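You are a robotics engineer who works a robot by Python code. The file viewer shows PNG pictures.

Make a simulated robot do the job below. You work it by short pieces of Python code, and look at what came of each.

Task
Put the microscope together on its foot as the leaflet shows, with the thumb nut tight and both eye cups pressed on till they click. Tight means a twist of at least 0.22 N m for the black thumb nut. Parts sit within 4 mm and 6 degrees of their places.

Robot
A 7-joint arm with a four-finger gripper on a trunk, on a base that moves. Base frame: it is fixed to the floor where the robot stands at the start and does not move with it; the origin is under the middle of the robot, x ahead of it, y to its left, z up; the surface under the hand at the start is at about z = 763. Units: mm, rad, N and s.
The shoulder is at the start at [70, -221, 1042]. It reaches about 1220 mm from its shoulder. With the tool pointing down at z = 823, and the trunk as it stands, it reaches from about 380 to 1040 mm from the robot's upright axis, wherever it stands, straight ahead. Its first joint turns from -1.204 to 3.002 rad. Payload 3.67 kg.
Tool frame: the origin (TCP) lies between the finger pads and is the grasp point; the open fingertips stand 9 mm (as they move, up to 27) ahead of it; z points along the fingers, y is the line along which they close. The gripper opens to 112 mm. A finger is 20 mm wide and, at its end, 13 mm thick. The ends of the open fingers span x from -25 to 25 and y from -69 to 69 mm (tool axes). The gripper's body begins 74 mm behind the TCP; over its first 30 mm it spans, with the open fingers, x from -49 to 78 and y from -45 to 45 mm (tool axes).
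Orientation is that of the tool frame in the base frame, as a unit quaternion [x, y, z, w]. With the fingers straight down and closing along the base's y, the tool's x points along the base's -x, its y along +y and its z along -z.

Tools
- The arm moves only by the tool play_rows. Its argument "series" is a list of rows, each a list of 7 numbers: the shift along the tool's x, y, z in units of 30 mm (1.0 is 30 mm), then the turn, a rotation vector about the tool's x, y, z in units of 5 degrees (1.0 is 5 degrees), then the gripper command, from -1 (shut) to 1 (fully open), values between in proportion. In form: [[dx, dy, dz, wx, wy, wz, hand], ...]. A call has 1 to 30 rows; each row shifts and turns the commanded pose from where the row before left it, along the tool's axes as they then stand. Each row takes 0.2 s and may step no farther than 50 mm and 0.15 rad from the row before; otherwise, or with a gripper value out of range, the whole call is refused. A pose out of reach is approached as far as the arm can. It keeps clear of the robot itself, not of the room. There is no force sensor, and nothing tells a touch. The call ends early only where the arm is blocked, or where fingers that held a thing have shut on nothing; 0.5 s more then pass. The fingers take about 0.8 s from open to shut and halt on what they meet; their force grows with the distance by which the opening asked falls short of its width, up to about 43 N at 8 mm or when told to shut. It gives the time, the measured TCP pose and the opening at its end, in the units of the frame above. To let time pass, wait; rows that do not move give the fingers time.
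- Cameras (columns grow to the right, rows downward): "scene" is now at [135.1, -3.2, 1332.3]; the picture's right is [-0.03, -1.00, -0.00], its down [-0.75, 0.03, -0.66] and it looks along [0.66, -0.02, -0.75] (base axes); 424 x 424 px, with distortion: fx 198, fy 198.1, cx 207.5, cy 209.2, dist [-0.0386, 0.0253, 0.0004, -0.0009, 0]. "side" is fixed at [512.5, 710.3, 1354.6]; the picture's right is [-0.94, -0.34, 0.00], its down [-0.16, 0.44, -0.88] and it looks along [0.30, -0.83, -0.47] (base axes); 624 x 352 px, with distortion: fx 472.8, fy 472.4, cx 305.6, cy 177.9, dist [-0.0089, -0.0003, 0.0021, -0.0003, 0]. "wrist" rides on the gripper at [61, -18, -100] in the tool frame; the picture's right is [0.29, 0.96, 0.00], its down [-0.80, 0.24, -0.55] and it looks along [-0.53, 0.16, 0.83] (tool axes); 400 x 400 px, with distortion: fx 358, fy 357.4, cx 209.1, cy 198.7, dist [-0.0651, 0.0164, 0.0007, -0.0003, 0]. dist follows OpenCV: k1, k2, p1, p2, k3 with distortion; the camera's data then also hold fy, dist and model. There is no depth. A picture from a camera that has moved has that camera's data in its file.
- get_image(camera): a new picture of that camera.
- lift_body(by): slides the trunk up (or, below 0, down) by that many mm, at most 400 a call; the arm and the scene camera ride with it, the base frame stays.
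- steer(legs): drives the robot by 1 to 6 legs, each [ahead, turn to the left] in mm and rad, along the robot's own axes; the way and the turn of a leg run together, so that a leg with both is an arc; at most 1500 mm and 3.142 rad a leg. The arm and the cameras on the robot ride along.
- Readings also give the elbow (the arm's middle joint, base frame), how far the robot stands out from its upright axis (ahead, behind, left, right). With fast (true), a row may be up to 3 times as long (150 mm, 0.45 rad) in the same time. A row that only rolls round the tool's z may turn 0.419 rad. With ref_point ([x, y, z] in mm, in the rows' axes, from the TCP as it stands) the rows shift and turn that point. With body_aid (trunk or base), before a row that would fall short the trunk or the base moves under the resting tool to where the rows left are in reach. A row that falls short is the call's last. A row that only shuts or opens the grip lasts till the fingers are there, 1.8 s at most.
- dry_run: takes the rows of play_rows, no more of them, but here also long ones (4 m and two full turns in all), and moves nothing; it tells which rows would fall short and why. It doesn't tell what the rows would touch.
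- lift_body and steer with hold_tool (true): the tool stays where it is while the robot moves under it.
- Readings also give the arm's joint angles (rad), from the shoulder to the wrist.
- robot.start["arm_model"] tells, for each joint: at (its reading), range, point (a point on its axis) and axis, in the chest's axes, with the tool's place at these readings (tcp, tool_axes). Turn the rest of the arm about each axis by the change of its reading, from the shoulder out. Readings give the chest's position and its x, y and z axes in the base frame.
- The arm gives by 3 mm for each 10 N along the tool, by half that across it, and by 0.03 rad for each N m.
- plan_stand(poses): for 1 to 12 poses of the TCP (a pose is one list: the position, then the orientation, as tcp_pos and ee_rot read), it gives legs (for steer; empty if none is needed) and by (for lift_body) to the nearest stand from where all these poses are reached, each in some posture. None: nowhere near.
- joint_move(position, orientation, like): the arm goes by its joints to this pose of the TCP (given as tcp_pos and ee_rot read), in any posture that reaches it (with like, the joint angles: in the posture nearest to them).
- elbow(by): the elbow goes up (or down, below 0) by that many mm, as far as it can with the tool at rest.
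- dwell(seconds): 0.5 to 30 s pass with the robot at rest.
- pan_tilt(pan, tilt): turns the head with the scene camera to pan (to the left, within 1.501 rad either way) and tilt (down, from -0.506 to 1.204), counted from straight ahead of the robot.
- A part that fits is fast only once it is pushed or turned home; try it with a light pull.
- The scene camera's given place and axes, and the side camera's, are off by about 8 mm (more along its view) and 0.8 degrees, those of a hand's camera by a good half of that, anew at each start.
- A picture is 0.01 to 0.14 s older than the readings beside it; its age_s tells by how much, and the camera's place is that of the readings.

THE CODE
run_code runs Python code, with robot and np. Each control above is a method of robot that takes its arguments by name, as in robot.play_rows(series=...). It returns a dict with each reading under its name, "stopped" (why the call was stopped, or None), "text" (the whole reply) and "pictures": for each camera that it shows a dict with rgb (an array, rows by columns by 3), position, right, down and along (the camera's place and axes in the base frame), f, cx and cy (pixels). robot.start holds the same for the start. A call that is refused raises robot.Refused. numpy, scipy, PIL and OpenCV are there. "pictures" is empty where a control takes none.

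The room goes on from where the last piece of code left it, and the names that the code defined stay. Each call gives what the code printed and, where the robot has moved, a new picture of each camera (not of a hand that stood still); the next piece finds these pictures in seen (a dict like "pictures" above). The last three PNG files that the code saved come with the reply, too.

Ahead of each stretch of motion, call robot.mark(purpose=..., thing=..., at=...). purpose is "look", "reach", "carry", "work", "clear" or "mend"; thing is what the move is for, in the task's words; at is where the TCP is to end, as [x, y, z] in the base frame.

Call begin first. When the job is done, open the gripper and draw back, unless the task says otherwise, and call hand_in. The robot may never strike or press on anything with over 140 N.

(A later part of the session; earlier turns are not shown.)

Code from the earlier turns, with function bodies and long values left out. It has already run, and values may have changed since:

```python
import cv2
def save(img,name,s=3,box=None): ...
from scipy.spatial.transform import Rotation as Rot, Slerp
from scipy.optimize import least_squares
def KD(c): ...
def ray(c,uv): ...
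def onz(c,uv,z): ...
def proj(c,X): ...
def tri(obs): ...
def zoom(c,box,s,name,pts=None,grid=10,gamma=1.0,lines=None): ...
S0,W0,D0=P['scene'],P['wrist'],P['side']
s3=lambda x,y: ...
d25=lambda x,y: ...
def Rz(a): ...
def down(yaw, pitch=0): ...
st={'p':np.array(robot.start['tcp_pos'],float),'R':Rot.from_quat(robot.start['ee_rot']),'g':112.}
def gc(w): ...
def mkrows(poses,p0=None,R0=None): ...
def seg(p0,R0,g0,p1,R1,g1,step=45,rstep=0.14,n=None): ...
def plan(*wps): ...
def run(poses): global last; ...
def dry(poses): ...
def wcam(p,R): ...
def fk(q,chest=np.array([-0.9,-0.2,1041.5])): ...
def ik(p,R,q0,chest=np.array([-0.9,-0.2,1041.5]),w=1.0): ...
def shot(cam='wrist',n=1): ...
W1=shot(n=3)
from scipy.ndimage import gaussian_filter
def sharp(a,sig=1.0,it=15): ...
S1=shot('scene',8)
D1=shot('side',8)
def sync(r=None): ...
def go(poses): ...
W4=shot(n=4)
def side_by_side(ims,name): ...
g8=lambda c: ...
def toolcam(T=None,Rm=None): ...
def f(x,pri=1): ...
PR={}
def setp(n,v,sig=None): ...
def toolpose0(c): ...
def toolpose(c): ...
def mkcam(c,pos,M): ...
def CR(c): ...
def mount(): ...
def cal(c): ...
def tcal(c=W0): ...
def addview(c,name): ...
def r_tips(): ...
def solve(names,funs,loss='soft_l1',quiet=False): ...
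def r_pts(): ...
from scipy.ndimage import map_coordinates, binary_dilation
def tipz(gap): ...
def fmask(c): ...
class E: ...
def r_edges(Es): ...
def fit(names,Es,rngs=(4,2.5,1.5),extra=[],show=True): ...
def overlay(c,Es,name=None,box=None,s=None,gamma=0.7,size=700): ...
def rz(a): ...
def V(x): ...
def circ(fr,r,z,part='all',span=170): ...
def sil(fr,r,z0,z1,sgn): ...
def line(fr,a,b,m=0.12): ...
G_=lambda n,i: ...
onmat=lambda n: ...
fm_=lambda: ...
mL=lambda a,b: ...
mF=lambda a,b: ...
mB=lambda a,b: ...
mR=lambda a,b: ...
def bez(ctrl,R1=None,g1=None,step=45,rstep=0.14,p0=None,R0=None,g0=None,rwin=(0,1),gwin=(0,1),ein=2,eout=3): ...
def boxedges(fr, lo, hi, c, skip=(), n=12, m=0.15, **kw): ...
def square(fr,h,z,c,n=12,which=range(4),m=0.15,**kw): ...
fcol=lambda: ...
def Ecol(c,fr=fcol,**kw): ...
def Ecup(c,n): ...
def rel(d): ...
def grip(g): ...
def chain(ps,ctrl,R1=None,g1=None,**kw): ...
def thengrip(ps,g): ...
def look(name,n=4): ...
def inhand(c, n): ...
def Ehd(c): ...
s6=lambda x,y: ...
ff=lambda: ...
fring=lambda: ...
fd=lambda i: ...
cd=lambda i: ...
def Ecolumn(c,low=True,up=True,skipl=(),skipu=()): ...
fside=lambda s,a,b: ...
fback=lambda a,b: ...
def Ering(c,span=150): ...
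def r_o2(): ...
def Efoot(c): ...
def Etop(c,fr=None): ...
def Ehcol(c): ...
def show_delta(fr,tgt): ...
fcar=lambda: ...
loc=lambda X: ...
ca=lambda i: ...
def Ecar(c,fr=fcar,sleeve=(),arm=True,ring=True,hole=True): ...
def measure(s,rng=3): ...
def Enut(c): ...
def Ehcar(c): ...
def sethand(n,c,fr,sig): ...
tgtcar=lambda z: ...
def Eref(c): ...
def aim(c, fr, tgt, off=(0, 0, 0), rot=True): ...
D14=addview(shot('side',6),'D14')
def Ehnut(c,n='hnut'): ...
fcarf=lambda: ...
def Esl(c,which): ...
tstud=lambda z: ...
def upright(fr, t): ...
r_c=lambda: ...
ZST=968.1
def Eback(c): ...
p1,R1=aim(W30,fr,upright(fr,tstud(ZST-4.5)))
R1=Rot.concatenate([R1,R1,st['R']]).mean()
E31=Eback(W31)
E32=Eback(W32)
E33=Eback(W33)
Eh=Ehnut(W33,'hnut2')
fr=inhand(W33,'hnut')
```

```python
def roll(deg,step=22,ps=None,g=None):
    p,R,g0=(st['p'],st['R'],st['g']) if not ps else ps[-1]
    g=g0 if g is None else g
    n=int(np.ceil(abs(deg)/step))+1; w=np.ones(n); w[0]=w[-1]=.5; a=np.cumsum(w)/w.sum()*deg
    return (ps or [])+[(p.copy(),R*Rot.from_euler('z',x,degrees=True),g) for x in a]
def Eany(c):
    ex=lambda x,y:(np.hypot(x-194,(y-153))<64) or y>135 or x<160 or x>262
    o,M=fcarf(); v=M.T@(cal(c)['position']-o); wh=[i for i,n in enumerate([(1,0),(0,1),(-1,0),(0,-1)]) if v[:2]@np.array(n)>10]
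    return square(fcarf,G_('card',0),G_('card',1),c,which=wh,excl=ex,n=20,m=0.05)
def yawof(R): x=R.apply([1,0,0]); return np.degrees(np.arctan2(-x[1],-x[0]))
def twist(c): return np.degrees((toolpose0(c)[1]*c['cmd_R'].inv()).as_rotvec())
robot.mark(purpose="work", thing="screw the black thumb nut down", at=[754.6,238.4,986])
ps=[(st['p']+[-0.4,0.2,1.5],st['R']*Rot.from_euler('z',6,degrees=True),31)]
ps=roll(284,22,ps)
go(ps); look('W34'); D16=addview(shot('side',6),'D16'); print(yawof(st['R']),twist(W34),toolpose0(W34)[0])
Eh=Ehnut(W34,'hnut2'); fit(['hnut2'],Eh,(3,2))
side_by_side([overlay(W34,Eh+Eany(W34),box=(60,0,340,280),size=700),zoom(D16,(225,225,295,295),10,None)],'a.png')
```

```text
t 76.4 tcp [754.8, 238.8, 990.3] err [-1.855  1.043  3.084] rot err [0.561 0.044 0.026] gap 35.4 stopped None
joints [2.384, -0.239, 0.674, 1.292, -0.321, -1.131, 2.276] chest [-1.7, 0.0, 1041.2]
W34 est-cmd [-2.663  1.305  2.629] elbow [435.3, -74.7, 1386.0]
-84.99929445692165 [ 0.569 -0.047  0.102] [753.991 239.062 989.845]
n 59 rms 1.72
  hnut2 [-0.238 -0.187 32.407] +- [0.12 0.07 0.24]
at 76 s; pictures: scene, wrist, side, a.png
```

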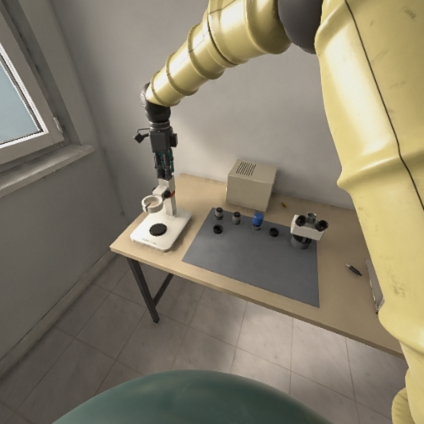

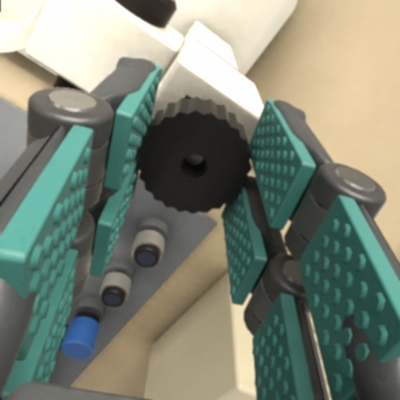

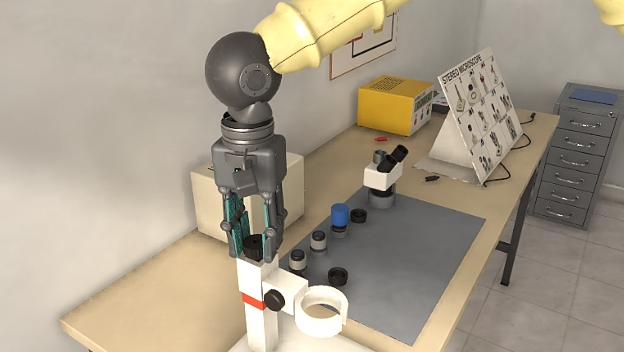

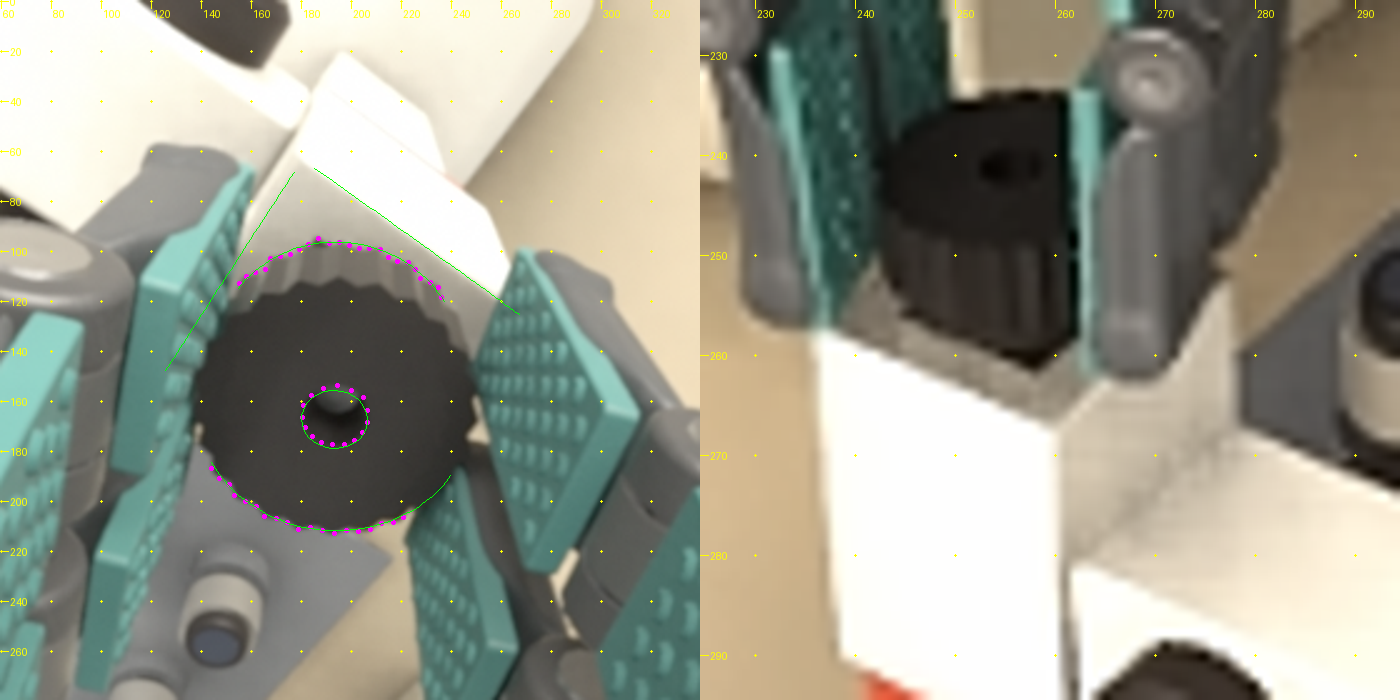

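```python
def nutdepth(c):
    setp('hn',[0,0,32],[3,3,5]); Eh=Ehnut(c,'hn'); fit(['hn'],Eh,(6,3,2),show=False)
    fr=inhand(c,'hn'); cc=cal(c)
    zs=np.arange(6,18,0.05); img=np.asarray(c['rgb'],float).mean(2); v=[]
    for z_ in zs:
        u=proj(cc,circ(fr,3.0,z_,'far',60)(np.linspace(0,1,9),cc)); v.append(map_coordinates(img,[u[:,1],u[:,0]],order=1).mean())
    g=gaussian_filter(np.array(v),6,order=1); zz=zs[np.argmin(g)]
    print('hn',PR['hn'],'nut bottom z',fr()[0][2].round(1),'stud reaches',zz.round(2),'-> bottom',round(ZST-zz,2),'g',g.min().round(2)); return Eh
nutdepth(W34)
ps=[(st['p']+[-0.7,0.2,0.5],st['R'],47)]
ps=thengrip(ps,47)
ps=roll(-300,23,ps)
go(ps); look('W35'); Eh=nutdepth(W35)
overlay(W35,Eh,'a.png',box=(60,0,340,280),size=700)
```

```text
hn [-0.253 -0.155 32.376] nut bottom z 957.5 stud reaches 10.6 -> bottom 957.5 g -0.61
t 80.7 tcp [753.1, 238.6, 989.1] err [-2.855  0.643  1.384] rot err [0.202 0.155 0.165] gap 46.5 stopped None
joints [1.904, 0.035, 1.438, 1.292, -1.208, -1.552, -2.524] chest [-0.5, -0.7, 1041.2]
W35 est-cmd [-2.451  0.821  0.787] elbow [566.5, -201.5, 1207.5]
hn [ 0.402 -0.618 30.718] nut bottom z 957.8 stud reaches 7.45 -> bottom 960.65 g -0.19
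at 81 s; pictures: scene, wrist, side, a.png
```

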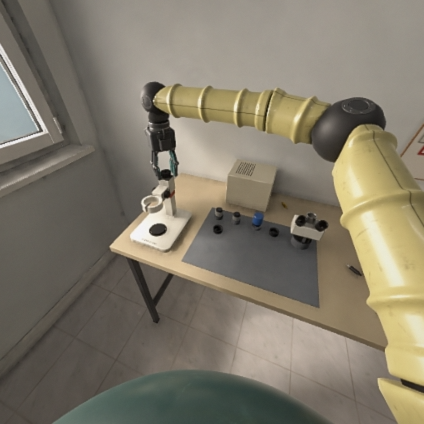

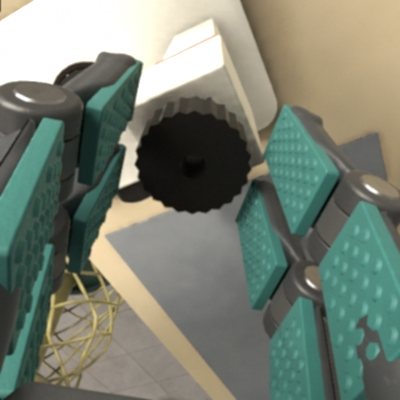

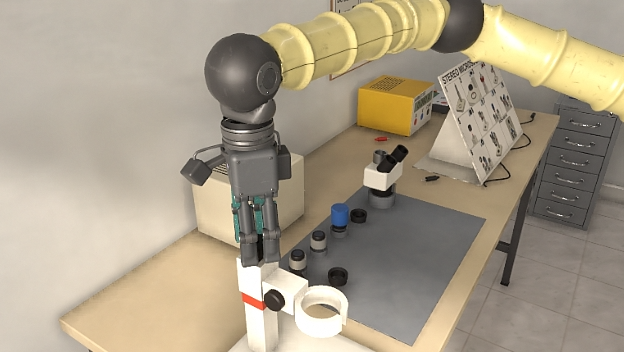

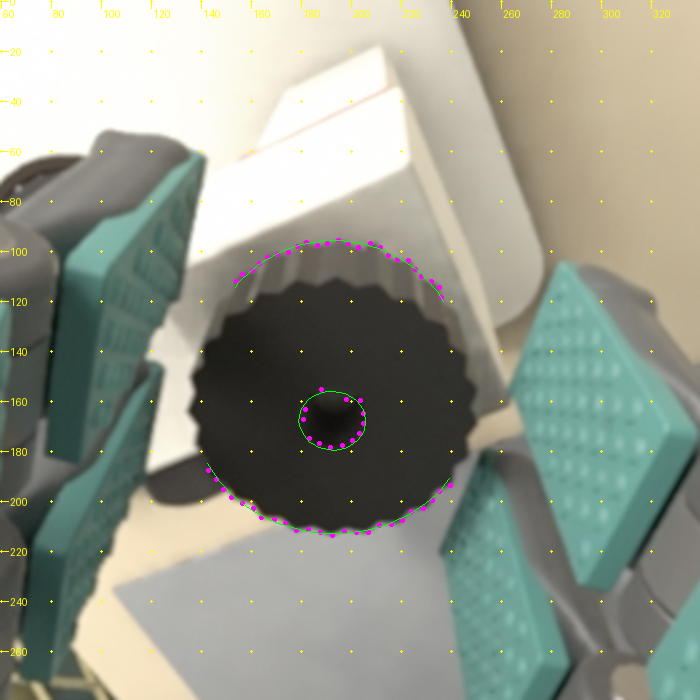

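```python
def stroke(d,deg,g=32,pre=-1.2,step=22):
    p=rel(d); ps=[(p,st['R'],42),(p,st['R'],g)]
    ps.append((p+[0,0,pre],st['R']*Rot.from_euler('z',6,degrees=True),g))
    return roll(deg-6,step,ps)
go(stroke([0.4,-0.4,-1.8],320)); look('W36'); print(yawof(st['R']),twist(W36)); Eh=nutdepth(W36)
overlay(W36,Eh,'a.png',box=(60,0,340,280),size=700)
```

```text
t 84.8 tcp [754.3, 239.1, 987.4] err [-1.765  0.586 -0.916] rot err [ 0.235  0.075 -0.116] gap 35.4 stopped None
joints [2.414, -0.279, 0.613, 1.293, -0.23, -1.115, 2.574] chest [-0.7, -0.5, 1041.1]
W36 est-cmd [-1.797  1.014 -1.316] elbow [419.7, -57.0, 1389.2]
-104.99886133115221 [ 0.275 -0.012 -0.142]
hn [-0.468 -0.192 31.569] nut bottom z 955.4 stud reaches 11.65 -> bottom 956.45 g -1.31
at 85 s; pictures: scene, wrist, side, a.png
```

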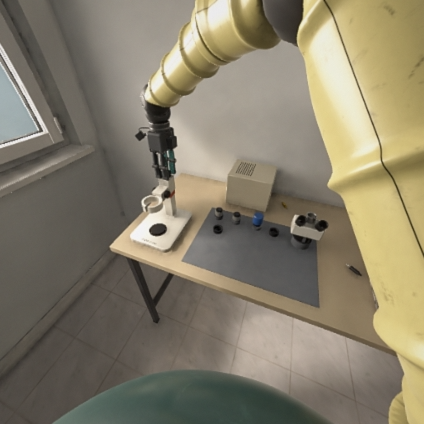

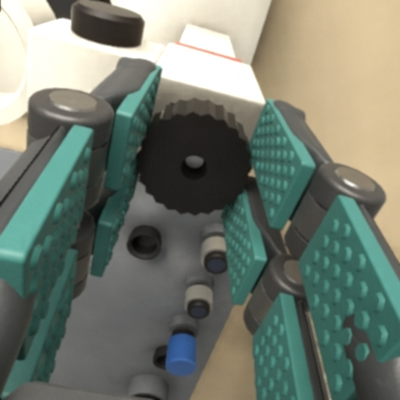

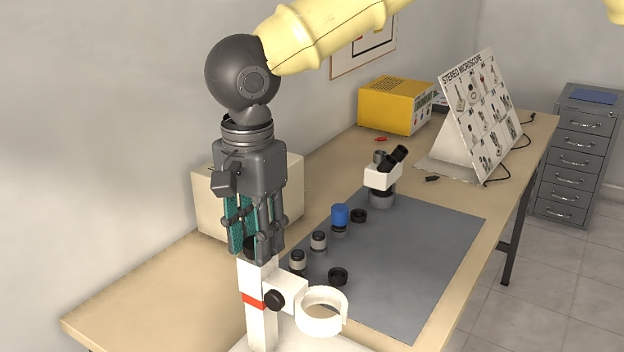

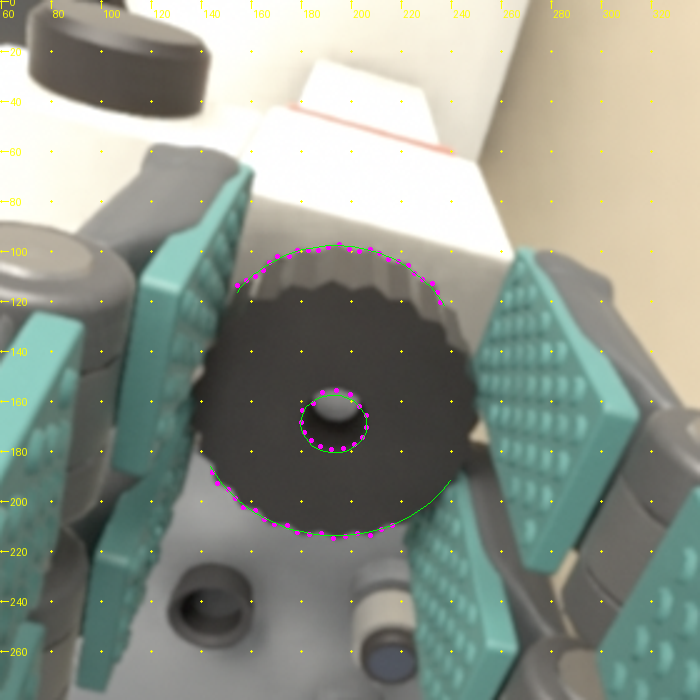

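```python
def back(deg,d=(0,0,0)):
    ps=[(st['p']+np.array(d),st['R'],47)]
    if np.any(d): ps=thengrip(ps,47)
    return roll(-deg,23,ps)
go(back(320,(0,0,-0.6))); look('W37'); nutdepth(W37); hn=PR['hn'].copy()
go(stroke([np.clip(hn[0]+.3,-1.5,1.5)*.7,np.clip(hn[1],-1.5,1.5)*.7,np.clip(hn[2]-32.3,-2,2)],320)); look('W38'); print(yawof(st['R']),twist(W38)); Eh=nutdepth(W38)
D17=addview(shot('side',6),'D17')
side_by_side([overlay(W38,Eh,box=(60,0,340,280),size=700),zoom(D17,(225,225,295,295),10,None)],'a.png')
```

```text
t 88.9 tcp [754.6, 239.6, 987.6] err [-1.465  1.086 -0.116] rot err [0.059 0.229 0.384] gap 46.8 stopped None
joints [1.899, 0.033, 1.443, 1.288, -1.213, -1.557, -2.529] chest [-0.8, -0.6, 1041.3]
W37 est-cmd [-1.183  1.114 -0.599] elbow [563.0, -200.3, 1205.0]
hn [-0.707  0.078 31.379] nut bottom z 955.7 stud reaches 11.6 -> bottom 956.5 g -0.68
t 93.5 tcp [753.7, 239.0, 988.0] err [-2.169  0.693  0.562] rot err [ 0.395  0.053 -0.277] gap 35.6 stopped None
joints [2.403, -0.265, 0.634, 1.297, -0.262, -1.115, 2.59] chest [-0.6, -0.5, 1041.1]
W38 est-cmd [-2.089  0.749 -0.301] elbow [428.0, -62.9, 1389.8]
-104.99886133115223 [ 0.478  0.067 -0.178]
hn [-0.349 -0.157 31.945] nut bottom z 955.2 stud reaches 12.7 -> bottom 955.4 g -1.75
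at 93 s; pictures: scene, wrist, side, a.png
```

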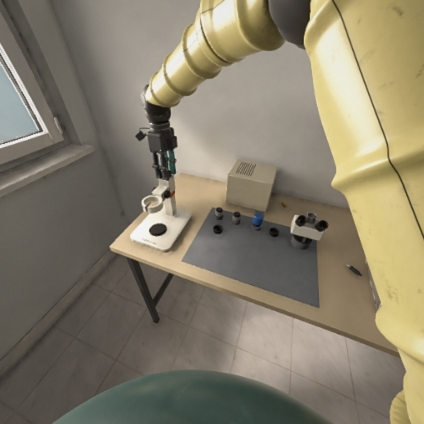

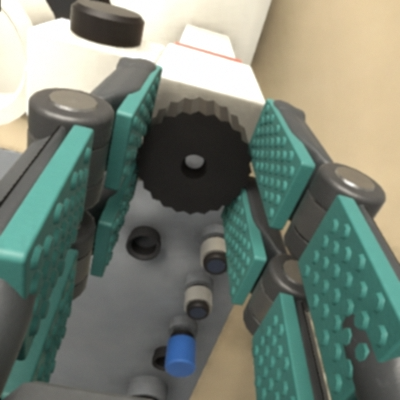

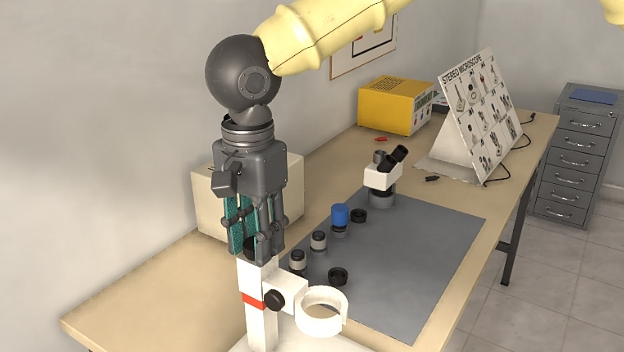

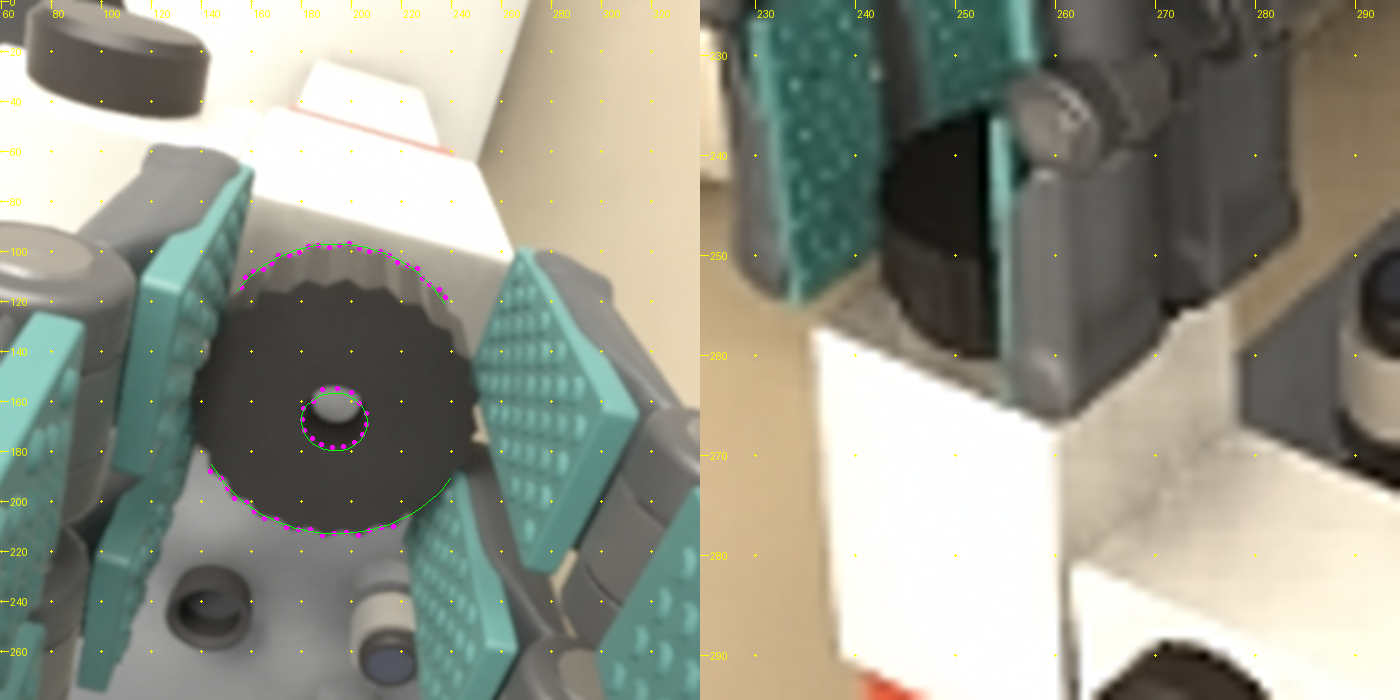

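```python
go(back(320,(0,0,0))); look('W39'); nutdepth(W39); hn=PR['hn'].copy()
go(stroke([np.clip(hn[0]+.3,-1.5,1.5)*.7,np.clip(hn[1],-1.5,1.5)*.7,np.clip(hn[2]-32.0,-2,2)],320,g=33.2,pre=-0.9)); look('W40'); print(yawof(st['R']),twist(W40)); Eh=nutdepth(W40)
D18=addview(shot('side',6),'D18')
side_by_side([overlay(W40,Eh,box=(60,0,340,280),size=700),zoom(D18,(225,225,295,295),10,None)],'a.png')
```

```text
t 97.4 tcp [754.8, 238.3, 989.1] err [-1.069 -0.007  1.662] rot err [-0.051  0.195  0.275] gap 46.8 stopped None
joints [1.894, 0.035, 1.45, 1.288, -1.222, -1.564, -2.524] chest [-0.9, -0.5, 1041.3]
W39 est-cmd [-2.026  0.437  0.938] elbow [566.3, -202.5, 1204.4]
hn [-0.216 -1.295 32.721] nut bottom z 955.7 stud reaches 12.65 -> bottom 955.45 g -0.88
t 101.7 tcp [754.8, 238.5, 986.3] err [-0.592 -0.583  0.48 ] rot err [ 0.055 -0.065  0.297] gap 36.1 stopped None
joints [2.396, -0.264, 0.639, 1.292, -0.274, -1.122, 2.594] chest [-0.9, -0.2, 1041.2]
W40 est-cmd [-1.145 -0.124  0.358] elbow [427.9, -64.2, 1384.8]
-104.99886133115226 [ 0.133 -0.005  0.28 ]
hn [-0.779 -0.109 32.188] nut bottom z 954.0 stud reaches 14.0 -> bottom 954.1 g -2.36
at 102 s; pictures: scene, wrist, side, a.png
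```

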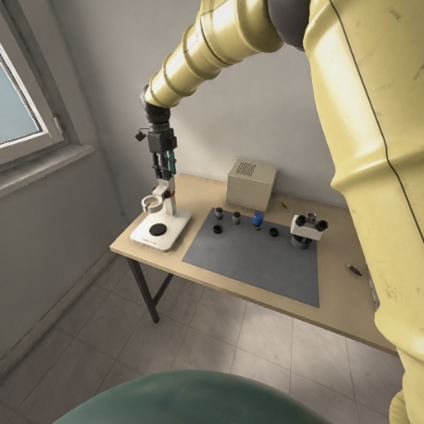

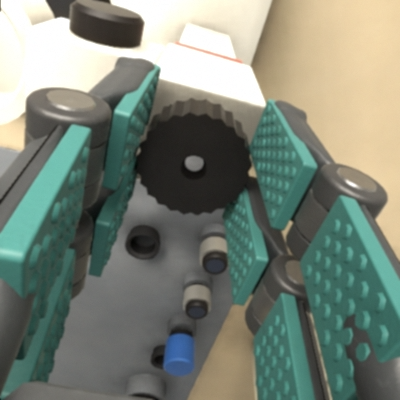

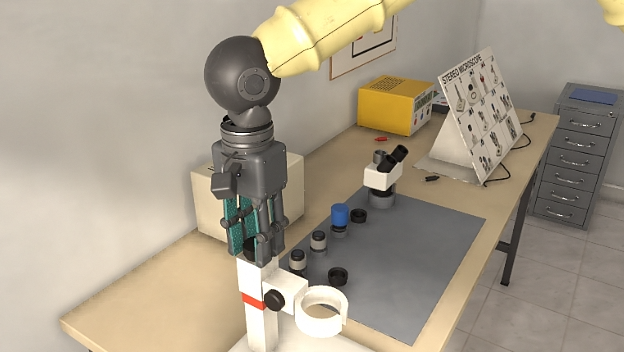

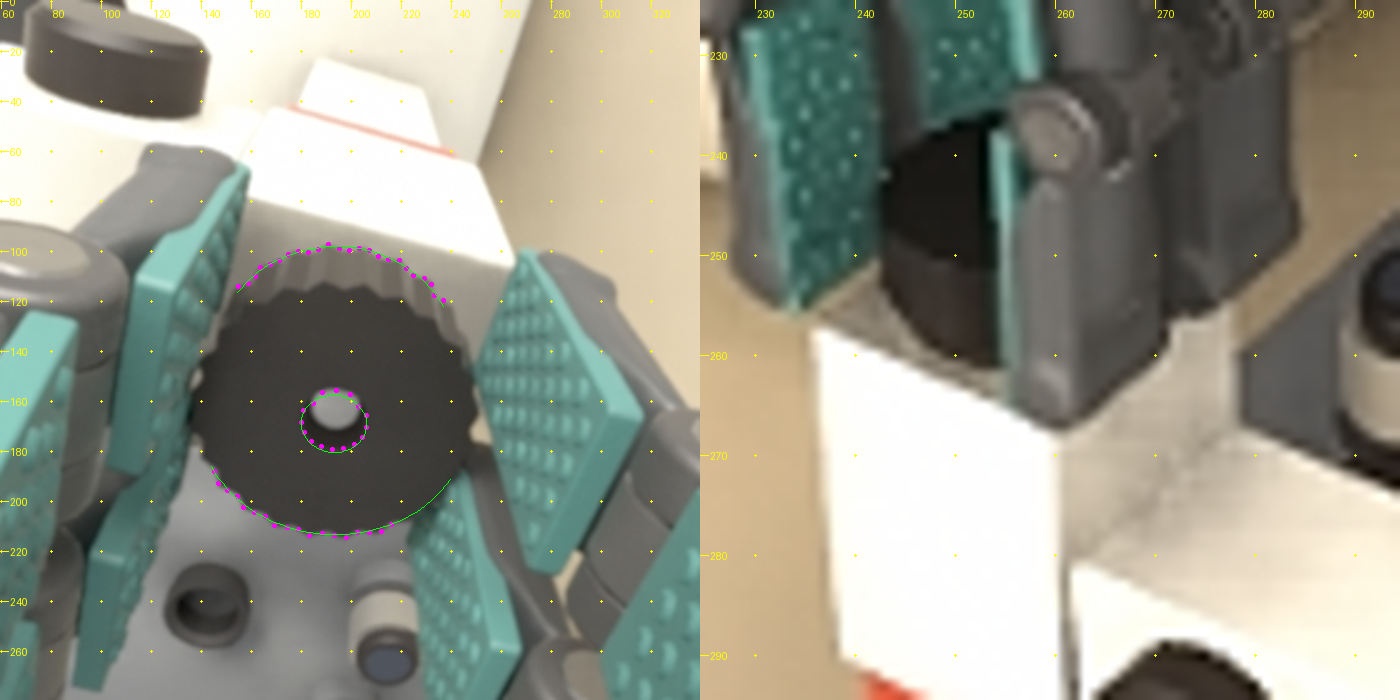

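```python
def knurl(c):
    nutdepth(c); fr=inhand(c,'hn'); o,M=fr(); cc=cal(c)
    a=np.radians(np.r_[np.arange(-25,50,0.5),np.arange(160,240,0.5)]); rr=np.arange(16.3,19.7,0.05)
    img=gaussian_filter(np.asarray(c['rgb'],float).mean(2),0.5); R_=[]
    for t in a:
        u=proj(cc,o+np.c_[rr*np.cos(t),rr*np.sin(t),0*rr+PR['nut'][3]]@M.T); v=map_coordinates(img,[u[:,1],u[:,0]],order=1)
        R_.append(rr[np.argmax(np.abs(gaussian_filter(v,4,order=1)))])
    R_=np.array(R_); out=[]
    for n in (20,22,24,26):
        A=np.c_[np.cos(n*a),np.sin(n*a),np.cos(a),np.sin(a),np.ones_like(a)]; s=np.linalg.lstsq(A,R_,rcond=None)[0]
        out.append((round(float(np.hypot(*s[:2])),2),n,round(float(np.degrees(np.arctan2(s[1],s[0]))/n),2)))
    print('   ',c['name'],'knurl',max(out))
for c in (W33,W34,W35,W36,W37,W38,W39,W40): knurl(c)
def relrot(a,b):
    pp=np.array([[144,243],[214,262],[198,307],[181,360],[181,338],[72,28],[142,35],[160,357],[150,385],[215,240]],np.float32)
    zz=[778,806,806,825,790,910,910,775,780,785]
    q,s_,e_=cv2.calcOpticalFlowPyrLK(g8(a),g8(b),pp,None,winSize=(21,21))
    X=np.array([onz(cal(a),u,z) for u,z in zip(pp,zz)]); p,R=toolpose(a);T,Q=mount()
    def f(x):
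        R2=Rot.from_rotvec(np.radians(x[3:]))*R; return np.r_[(proj(mkcam(a,p+x[:3]+R2.apply(T),(R2*Q).as_matrix()),X)-q).ravel()/0.1,x[:3]/2,x[3:]/.5]
    s=least_squares(f,np.zeros(6),loss='soft_l1'); print(a['name'],b['name'],s.x,np.std(s.fun))
relrot(W36,W38);relrot(W36,W40)
```

```text
hn [-0.646 -0.095 33.407] nut bottom z 958.7 stud reaches 6.8 -> bottom 961.3 g -0.14
    W33 knurl (0.37, 24, -3.63)
hn [-0.253 -0.155 32.376] nut bottom z 957.5 stud reaches 10.6 -> bottom 957.5 g -0.61
    W34 knurl (0.36, 24, -1.09)
hn [ 0.402 -0.618 30.718] nut bottom z 957.8 stud reaches 7.45 -> bottom 960.65 g -0.19
    W35 knurl (0.39, 24, -1.15)
hn [-0.468 -0.192 31.569] nut bottom z 955.4 stud reaches 11.65 -> bottom 956.45 g -1.31
    W36 knurl (0.35, 24, 1.44)
hn [-0.707  0.078 31.379] nut bottom z 955.7 stud reaches 11.6 -> bottom 956.5 g -0.68
    W37 knurl (0.39, 24, -4.38)
hn [-0.349 -0.157 31.945] nut bottom z 955.2 stud reaches 12.7 -> bottom 955.4 g -1.75
    W38 knurl (0.34, 24, -3.71)
hn [-0.216 -1.295 32.721] nut bottom z 955.7 stud reaches 12.65 -> bottom 955.45 g -0.88
    W39 knurl (0.38, 24, 5.88)
hn [-0.779 -0.109 32.188] nut bottom z 954.0 stud reaches 14.0 -> bottom 954.1 g -2.36
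    W40 knurl (0.34, 24, 4.09)
W36 W38 [-0.246 -0.267 -0.636  0.122 -0.219  0.045] 2.6732500570409057
W36 W40 [-0.282  0.226 -2.524 -0.314 -0.138  0.369] 2.724513608278616
at 102 s; pictures: none, as the robot has not moved
```

```python
robot.mark(purpose="work", thing="tighten the black thumb nut", at=[754.6,238.4,986])
ps=grip(30); ps=roll(5,2.5,ps)
go(ps); look('W41'); print(yawof(st['R']),twist(W41)); knurl(W41); relrot(W40,W41)
D19=addview(shot('side',6),'D19')
def footshift(a,b):
    pp=np.array([[346,321],[302,305],[272,299],[246,300],[307,280],[265,345]],np.float32)
    q,_,_=cv2.calcOpticalFlowPyrLK(g8(a),g8(b),pp,None,winSize=(13,13)); print((q-pp).round(2).tolist())
footshift(D14,D19)
```

```text
t 103.1 tcp [754.8, 238.5, 986.3] err [-0.592 -0.583  0.48 ] rot err [0.19  0.158 0.048] gap 36.1 stopped None
joints [2.402, -0.269, 0.63, 1.293, -0.258, -1.117, 2.677] chest [-0.5, -0.5, 1041.6]
W41 est-cmd [-0.992 -0.428  0.351] elbow [425.3, -60.8, 1388.5]
-109.99877243570297 [ 0.188  0.102 -0.026]
hn [-0.775 -0.035 32.148] nut bottom z 954.0 stud reaches 14.05 -> bottom 954.05 g -2.86
    W41 knurl (0.31, 24, 3.83)
W40 W41 [-0.322  0.323 -0.338  0.013 -0.324 -5.355] 23.542440432014185
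[[0.029999999329447746, -0.029999999329447746], [0.05999999865889549, -0.10999999940395355], [-0.009999999776482582, 0.0], [0.0, 0.0], [0.0, 0.009999999776482582], [0.05000000074505806, 0.3100000023841858]]
at 103 s; pictures: scene, wrist, side
```

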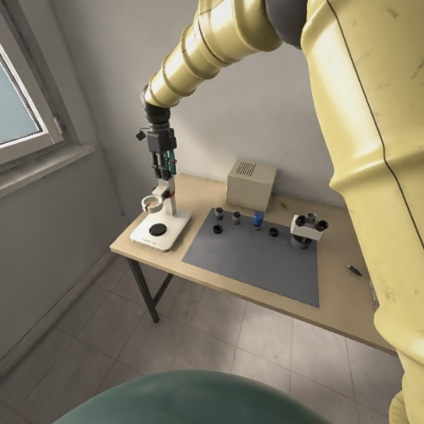

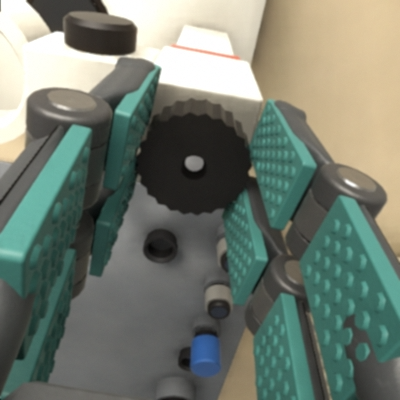

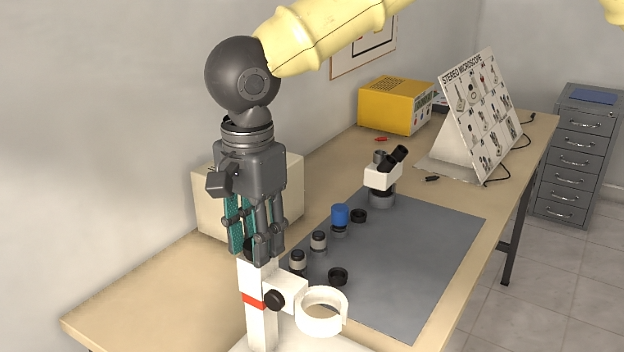

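```python
robot.mark(purpose="work", thing="screw the black thumb nut down", at=[754.6,238.4,985])
go(back(325,(0,0,0))); look('W42'); knurl(W42); hn=PR['hn'].copy()
go(stroke([np.clip(hn[0]+.3,-1.5,1.5)*.7,np.clip(hn[1],-1.5,1.5)*.7,np.clip(hn[2]-32.0,-2,2)],240,g=33.3,pre=-0.6)); look('W43'); print(yawof(st['R']),twist(W43)); knurl(W43)
D20=addview(shot('side',6),'D20'); footshift(D14,D20)
side_by_side([overlay(W43,Ehnut(W43,'hn'),box=(60,0,340,280),size=700),zoom(D20,(225,225,295,295),10,None)],'a.png')
```

```text
t 107.1 tcp [755.3, 238.2, 986.7] err [-0.092 -0.883  0.88 ] rot err [0.094 0.12  0.528] gap 47.4 stopped None
joints [1.888, 0.035, 1.456, 1.29, -1.229, -1.564, -2.525] chest [-0.6, -0.7, 1041.5]
W42 est-cmd [-0.147 -0.249  0.398] elbow [566.9, -204.1, 1200.6]
hn [-0.722 -0.508 32.073] nut bottom z 954.2 stud reaches 13.9 -> bottom 954.2 g -1.13
    W42 knurl (0.39, 24, -6.47)
t 111.0 tcp [753.6, 239.1, 984.7] err [-1.346 -0.105 -0.45 ] rot err [ 0.334  0.012 -0.184] gap 35.6 stopped None
joints [2.244, -0.108, 0.915, 1.299, -0.654, -1.22, 1.431] chest [-0.4, -0.5, 1040.8]
W43 est-cmd [-1.069 -0.304 -0.98 ] elbow [485.2, -138.3, 1344.8]
-24.99974275789096 [ 0.374 -0.02  -0.159]
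hn [-0.786 -0.062 31.366] nut bottom z 952.8 stud reaches 14.65 -> bottom 953.45 g -1.62
    W43 knurl (0.33, 24, 0.98)
[[0.07000000029802322, -0.20000000298023224], [-0.15000000596046448, -0.25], [-0.029999999329447746, -0.11999999731779099], [0.03999999910593033, 0.11999999731779099], [-0.20000000298023224, -0.33000001311302185], [0.009999999776482582, 0.019999999552965164]]
at 111 s; pictures: scene, wrist, side, a.png
```

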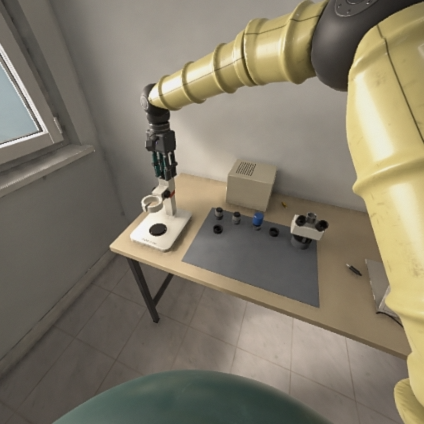

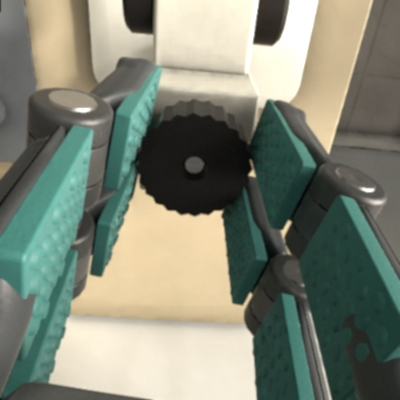

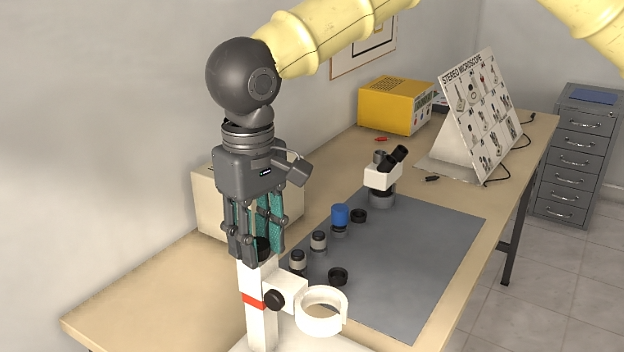

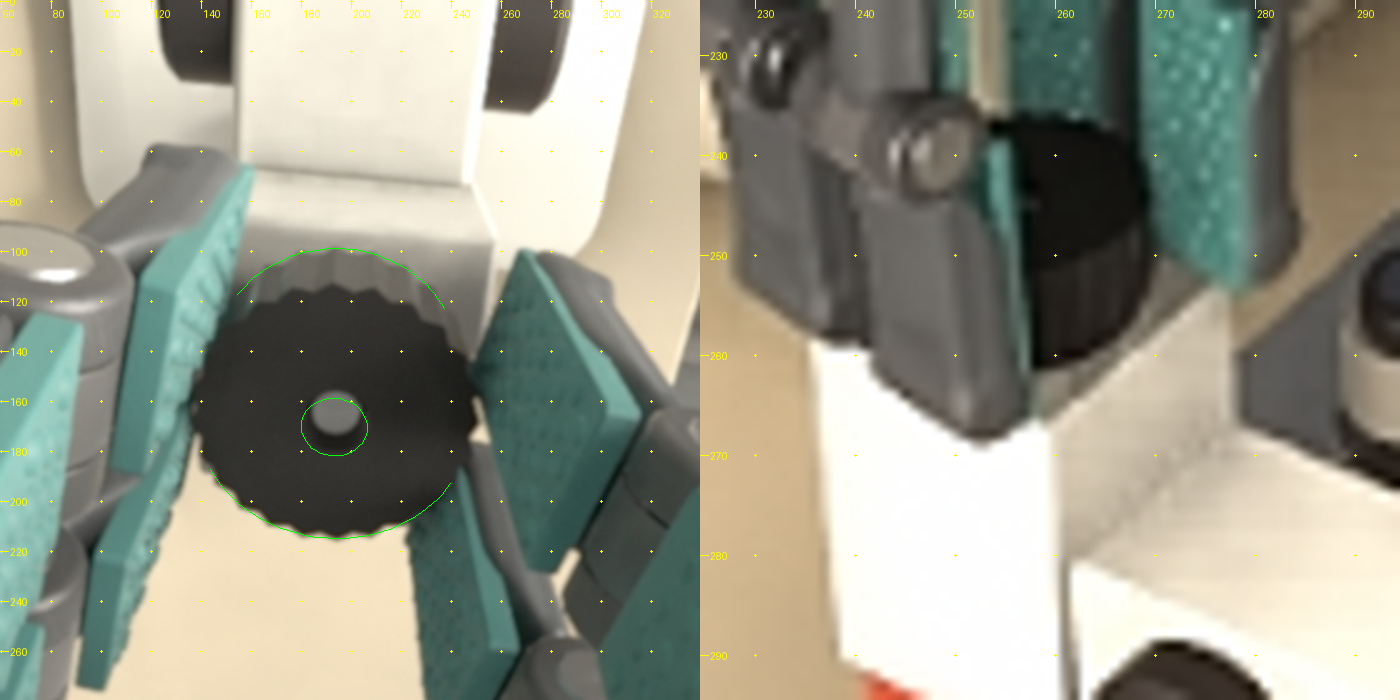

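```python
go(roll(37.5,15)); look('W44'); print(yawof(st['R']),twist(W44)); knurl(W44)
D21=addview(shot('side',6),'D21'); footshift(D14,D21)
```

```text
t 112.1 tcp [753.7, 239.3, 985.1] err [-1.246  0.095 -0.05 ] rot err [-0.163 -0.012  0.238] gap 35.6 stopped None
joints [2.314, -0.173, 0.794, 1.293, -0.499, -1.171, 1.99] chest [-0.7, -0.6, 1041.4]
W44 est-cmd [-1.287  0.341 -0.115] elbow [460.1, -106.6, 1365.6]
-62.499729922544695 [-0.052 -0.021  0.297]
hn [-0.782 -0.127 31.771] nut bottom z 953.3 stud reaches 14.8 -> bottom 953.3 g -1.54
    W44 knurl (0.35, 24, -1.59)
[[0.029999999329447746, -0.1899999976158142], [-0.1899999976158142, -0.28999999165534973], [-0.05999999865889549, -0.10000000149011612], [0.05000000074505806, 0.12999999523162842], [-0.20000000298023224, -0.3400000035762787], [0.03999999910593033, 0.23000000417232513]]
at 112 s; pictures: scene, wrist, side
```

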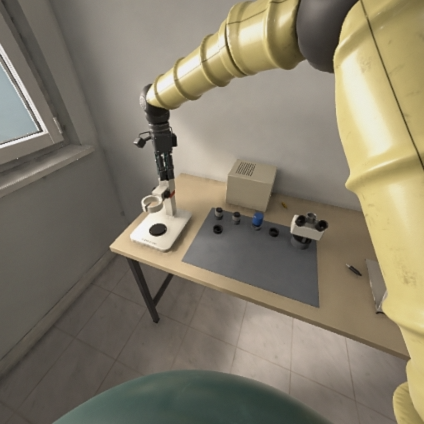

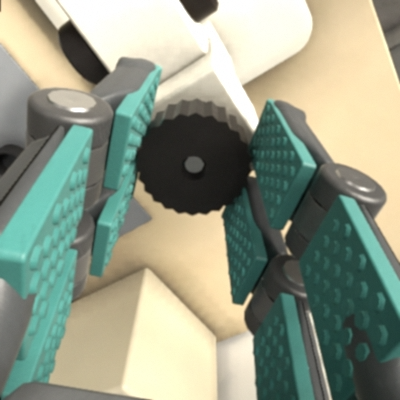

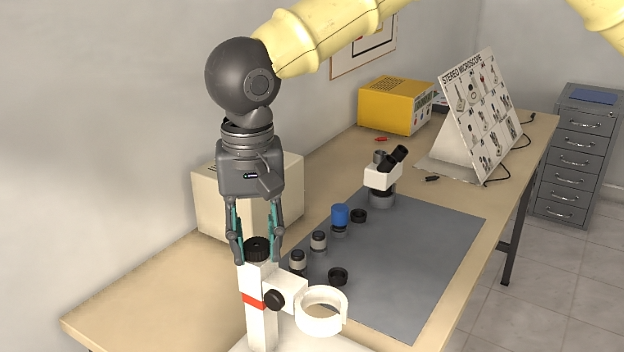

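```python
robot.mark(purpose="work", thing="tighten the black thumb nut", at=[754.6,238.4,985])
go(roll(10,4,grip(30.2))); look('W45'); print(yawof(st['R']),twist(W45)); knurl(W45)
D22=addview(shot('side',6),'D22'); footshift(D14,D22)
```

```text
t 113.6 tcp [753.7, 239.3, 985.1] err [-1.246  0.095 -0.05 ] rot err [ 0.126 -0.041  1.051] gap 35.6 stopped None
joints [2.33, -0.185, 0.77, 1.295, -0.464, -1.159, 2.129] chest [-0.3, -0.6, 1041.0]
W45 est-cmd [-1.341 -0.029 -0.469] elbow [459.1, -103.7, 1371.5]
-72.49956078451793 [0.116 0.006 1.119]
hn [-0.884 -0.038 31.998] nut bottom z 952.7 stud reaches 14.8 -> bottom 953.3 g -1.54
    W45 knurl (0.35, 24, -1.25)
[[0.029999999329447746, -0.18000000715255737], [-0.2199999988079071, -0.30000001192092896], [-0.07000000029802322, -0.09000000357627869], [0.05000000074505806, 0.12999999523162842], [-0.20000000298023224, -0.3400000035762787], [0.03999999910593033, 0.25]]
at 114 s; pictures: scene, wrist, side
```

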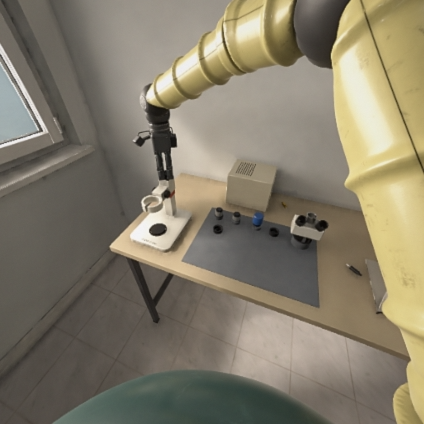

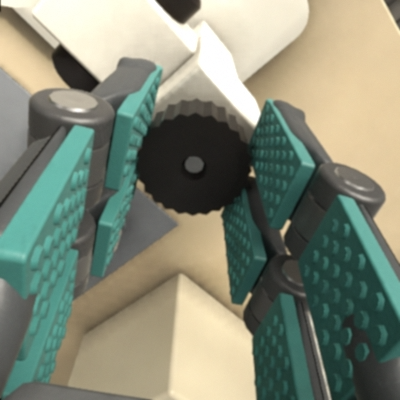

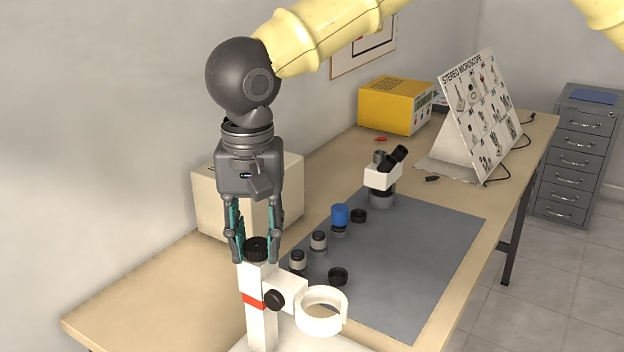

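```python
go(roll(3,3)); look('W46'); print(yawof(st['R']),twist(W46)); knurl(W46)
D23=addview(shot('side',6),'D23'); footshift(D14,D23)
```

```text
t 114.3 tcp [753.7, 239.3, 985.1] err [-1.246  0.095 -0.05 ] rot err [ 0.317 -0.184  1.185] gap 35.6 stopped None
joints [2.335, -0.19, 0.757, 1.297, -0.449, -1.152, 2.169] chest [-0.7, -0.5, 1041.0]
W46 est-cmd [-1.413  0.222 -0.672] elbow [452.4, -95.9, 1370.3]
-75.49950094341514 [ 0.238 -0.158  1.178]
hn [-0.805 -0.071 31.941] nut bottom z 952.5 stud reaches 14.8 -> bottom 953.3 g -1.64
    W46 knurl (0.36, 24, -1.1)
[[0.019999999552965164, -0.18000000715255737], [-0.2199999988079071, -0.3199999928474426], [-0.05999999865889549, -0.07999999821186066], [0.05000000074505806, 0.12999999523162842], [-0.20000000298023224, -0.33000001311302185], [0.05000000074505806, 0.27000001072883606]]
at 114 s; pictures: scene, wrist, side
```

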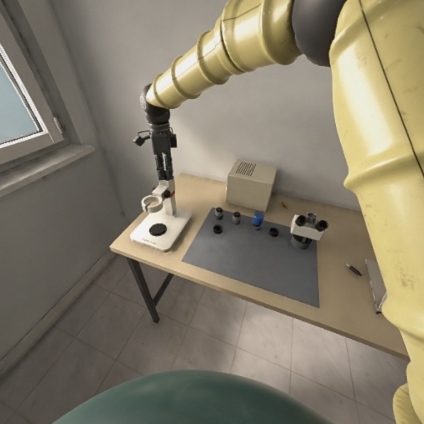

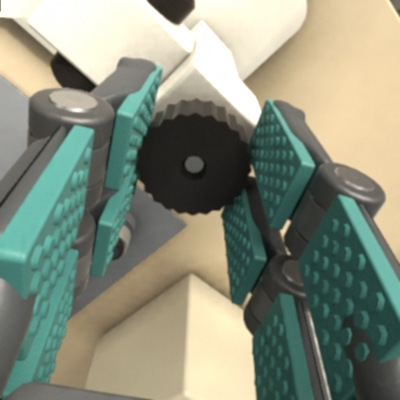

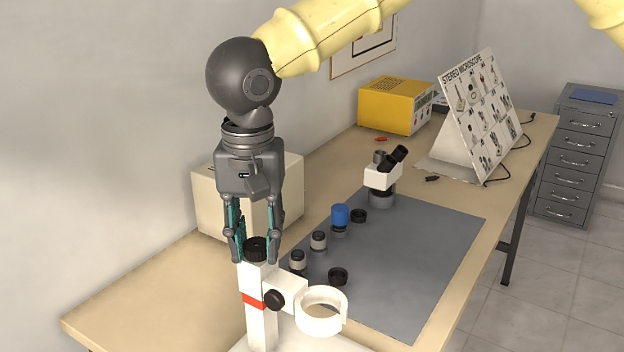

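```python
robot.mark(purpose="clear", thing="black thumb nut", at=[745,225,1030])
go(grip(50)); look('W47'); print(twist(W47)); knurl(W47)
def Eside(c): return [E(c,fside(-1,-25,15)),E(c,fback(10,55)),E(c,mL(265,305)),E(c,mB(3,40))]+Eany(c)+[E(c,line(fcarf,lambda:(24,ca(4),ca(5)),lambda:(62,ca(4),ca(5))),12),E(c,line(fcarf,lambda:(24,-ca(4),ca(5)),lambda:(50,-ca(4),ca(5))),12)]
for c in (W44,W45,W46,W47):
    Es=Eside(c); fit(['v_'+c['name']],Es,(3,1.5),show=False); print(c['name'],np.degrees((toolpose(c)[1]*c['cmd_R'].inv()).as_rotvec()))
pp=np.array([[190,273],[183,226],[98,342],[55,72],[200,22],[298,50],[196,385],[80,88]],np.float32)
q,_,_=cv2.calcOpticalFlowPyrLK(g8(W46),g8(W47),pp,None,winSize=(15,15)); print((q-pp).round(2))
overlay(W47,Es,'a.png',box=(0,0,400,400),size=900)
```

```text
t 114.8 tcp [755.5, 238.6, 985.7] err [ 0.554 -0.605  0.55 ] rot err [ 0.223 -0.114  0.201] gap 50.0 stopped None
joints [2.337, -0.192, 0.756, 1.295, -0.443, -1.152, 2.183] chest [-0.6, -0.5, 1041.1]
W47 est-cmd [ 0.208 -0.074  0.569] elbow [451.5, -97.9, 1373.6]
[ 0.263 -0.169  0.25 ]
hn [-0.692 -0.402 32.528] nut bottom z 953.2 stud reaches 14.75 -> bottom 953.35 g -1.73
    W47 knurl (0.34, 24, -0.18)
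W44 [-0.051 -0.209  0.415]
W45 [ 0.141 -0.223  1.308]
W46 [ 0.354 -0.381  1.386]
W47 [0.214 0.041 0.389]
[[  3.71  -0.4 ]
 [  3.09  -0.55]
 [  4.01   2.14]
 [ -0.35   1.63]
 [ -0.58  -0.24]
 [  3.68  -7.55]
 [ 11.68   1.62]
 [338.52  52.58]]
at 115 s; pictures: scene, wrist, side, a.png
```

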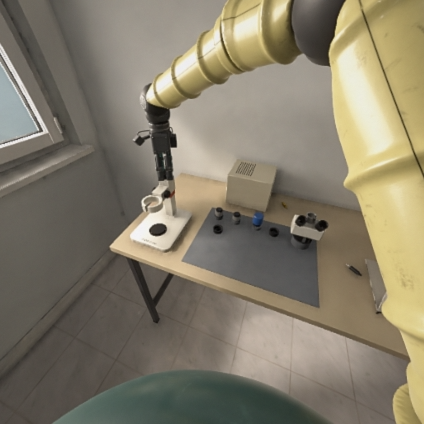

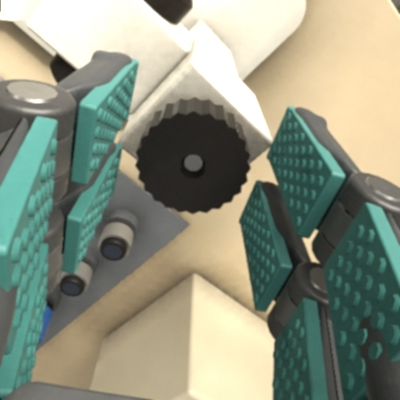

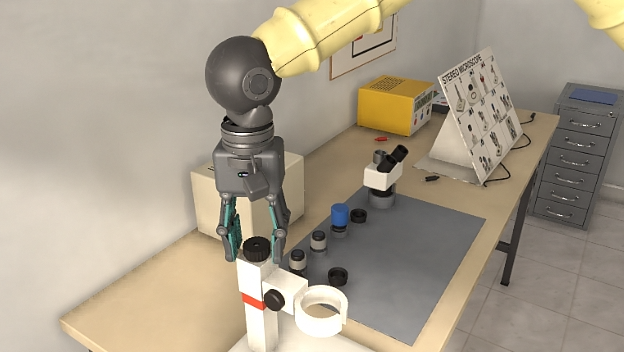

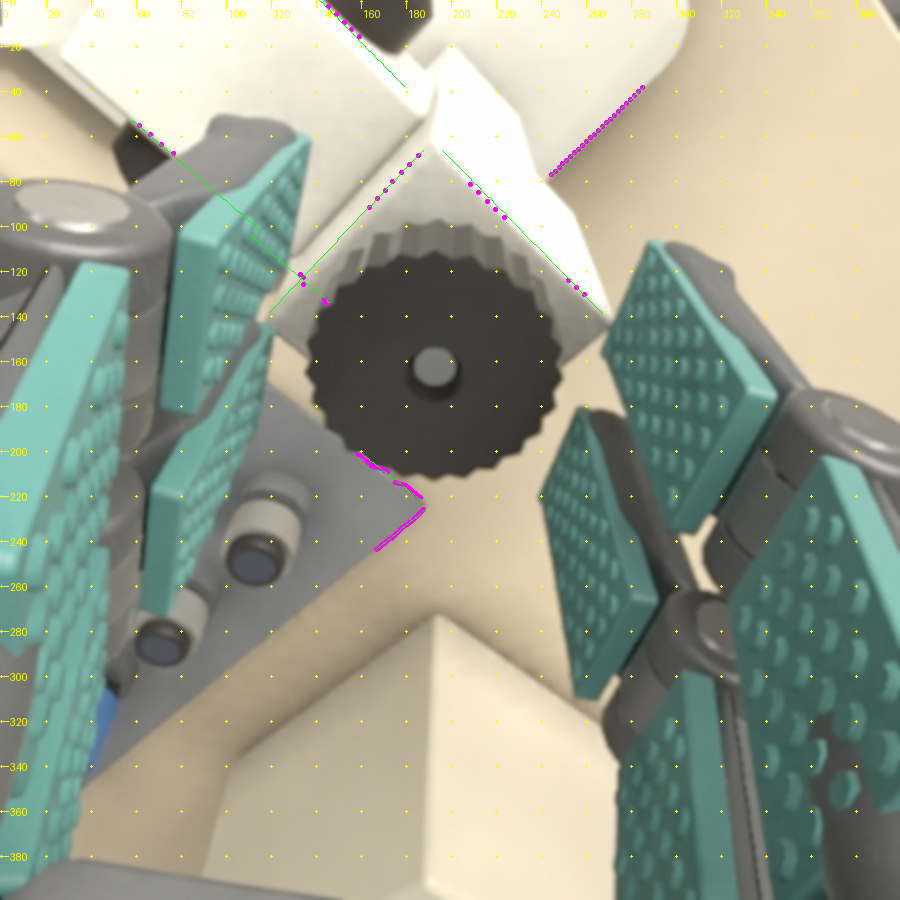

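```python
c4,c1,cD,c0=cal(W4),cal(W1),cal(D1),cal(W0)
for k in ('port','tubeL','tubeR'): print(k,PR['p_'+k])
A=tri([(c1,(250,119.5)),(c4,(135,194)),(cD,(385.5,190.5))]);print('front-left bottom',A)
B=tri([(c1,(176,92.5)),(cD,(401.5,175))]);print('front-right bottom',B)
C=tri([(c1,(232.5,174)),(cD,(364.5,167.5)),(c0,(39,25))]);print('back-left top',C)
Dd=tri([(c1,(157,149)),(cal(S1),(318,222))]);print('back-right top',onz(c1,(157,149),C[0][2]))
print('holder', tri([(c1,(207,79.7)),(c4,(90,121.5))]))
zoom(W1,(145,70,265,185),11,'a.png',gamma=0.6)
zoom(W4,(0,110,150,280),8,'b.png',gamma=0.6)
zoom(D1,(355,135,415,215),16,'c.png',gamma=0.6)
```

```text
port [ 686.937 -279.624  890.681]
tubeL [ 655.111 -238.999  895.392]
tubeR [ 640.135 -301.797  895.82 ]
front-left bottom (array([ 659.023, -224.108,  824.538]), [0.3, 0.5, 0.8])
front-right bottom (array([ 638.103, -315.586,  822.115]), [0.6, 0.6])
back-left top (array([ 712.645, -235.957,  867.653]), [0.4, 0.7, 0.9])
back-right top [ 690.085 -329.102  867.653]
holder (array([ 634.948, -283.118,  781.706]), [1.6, 1.6])
at 115 s; pictures: a.png, b.png, c.png
```

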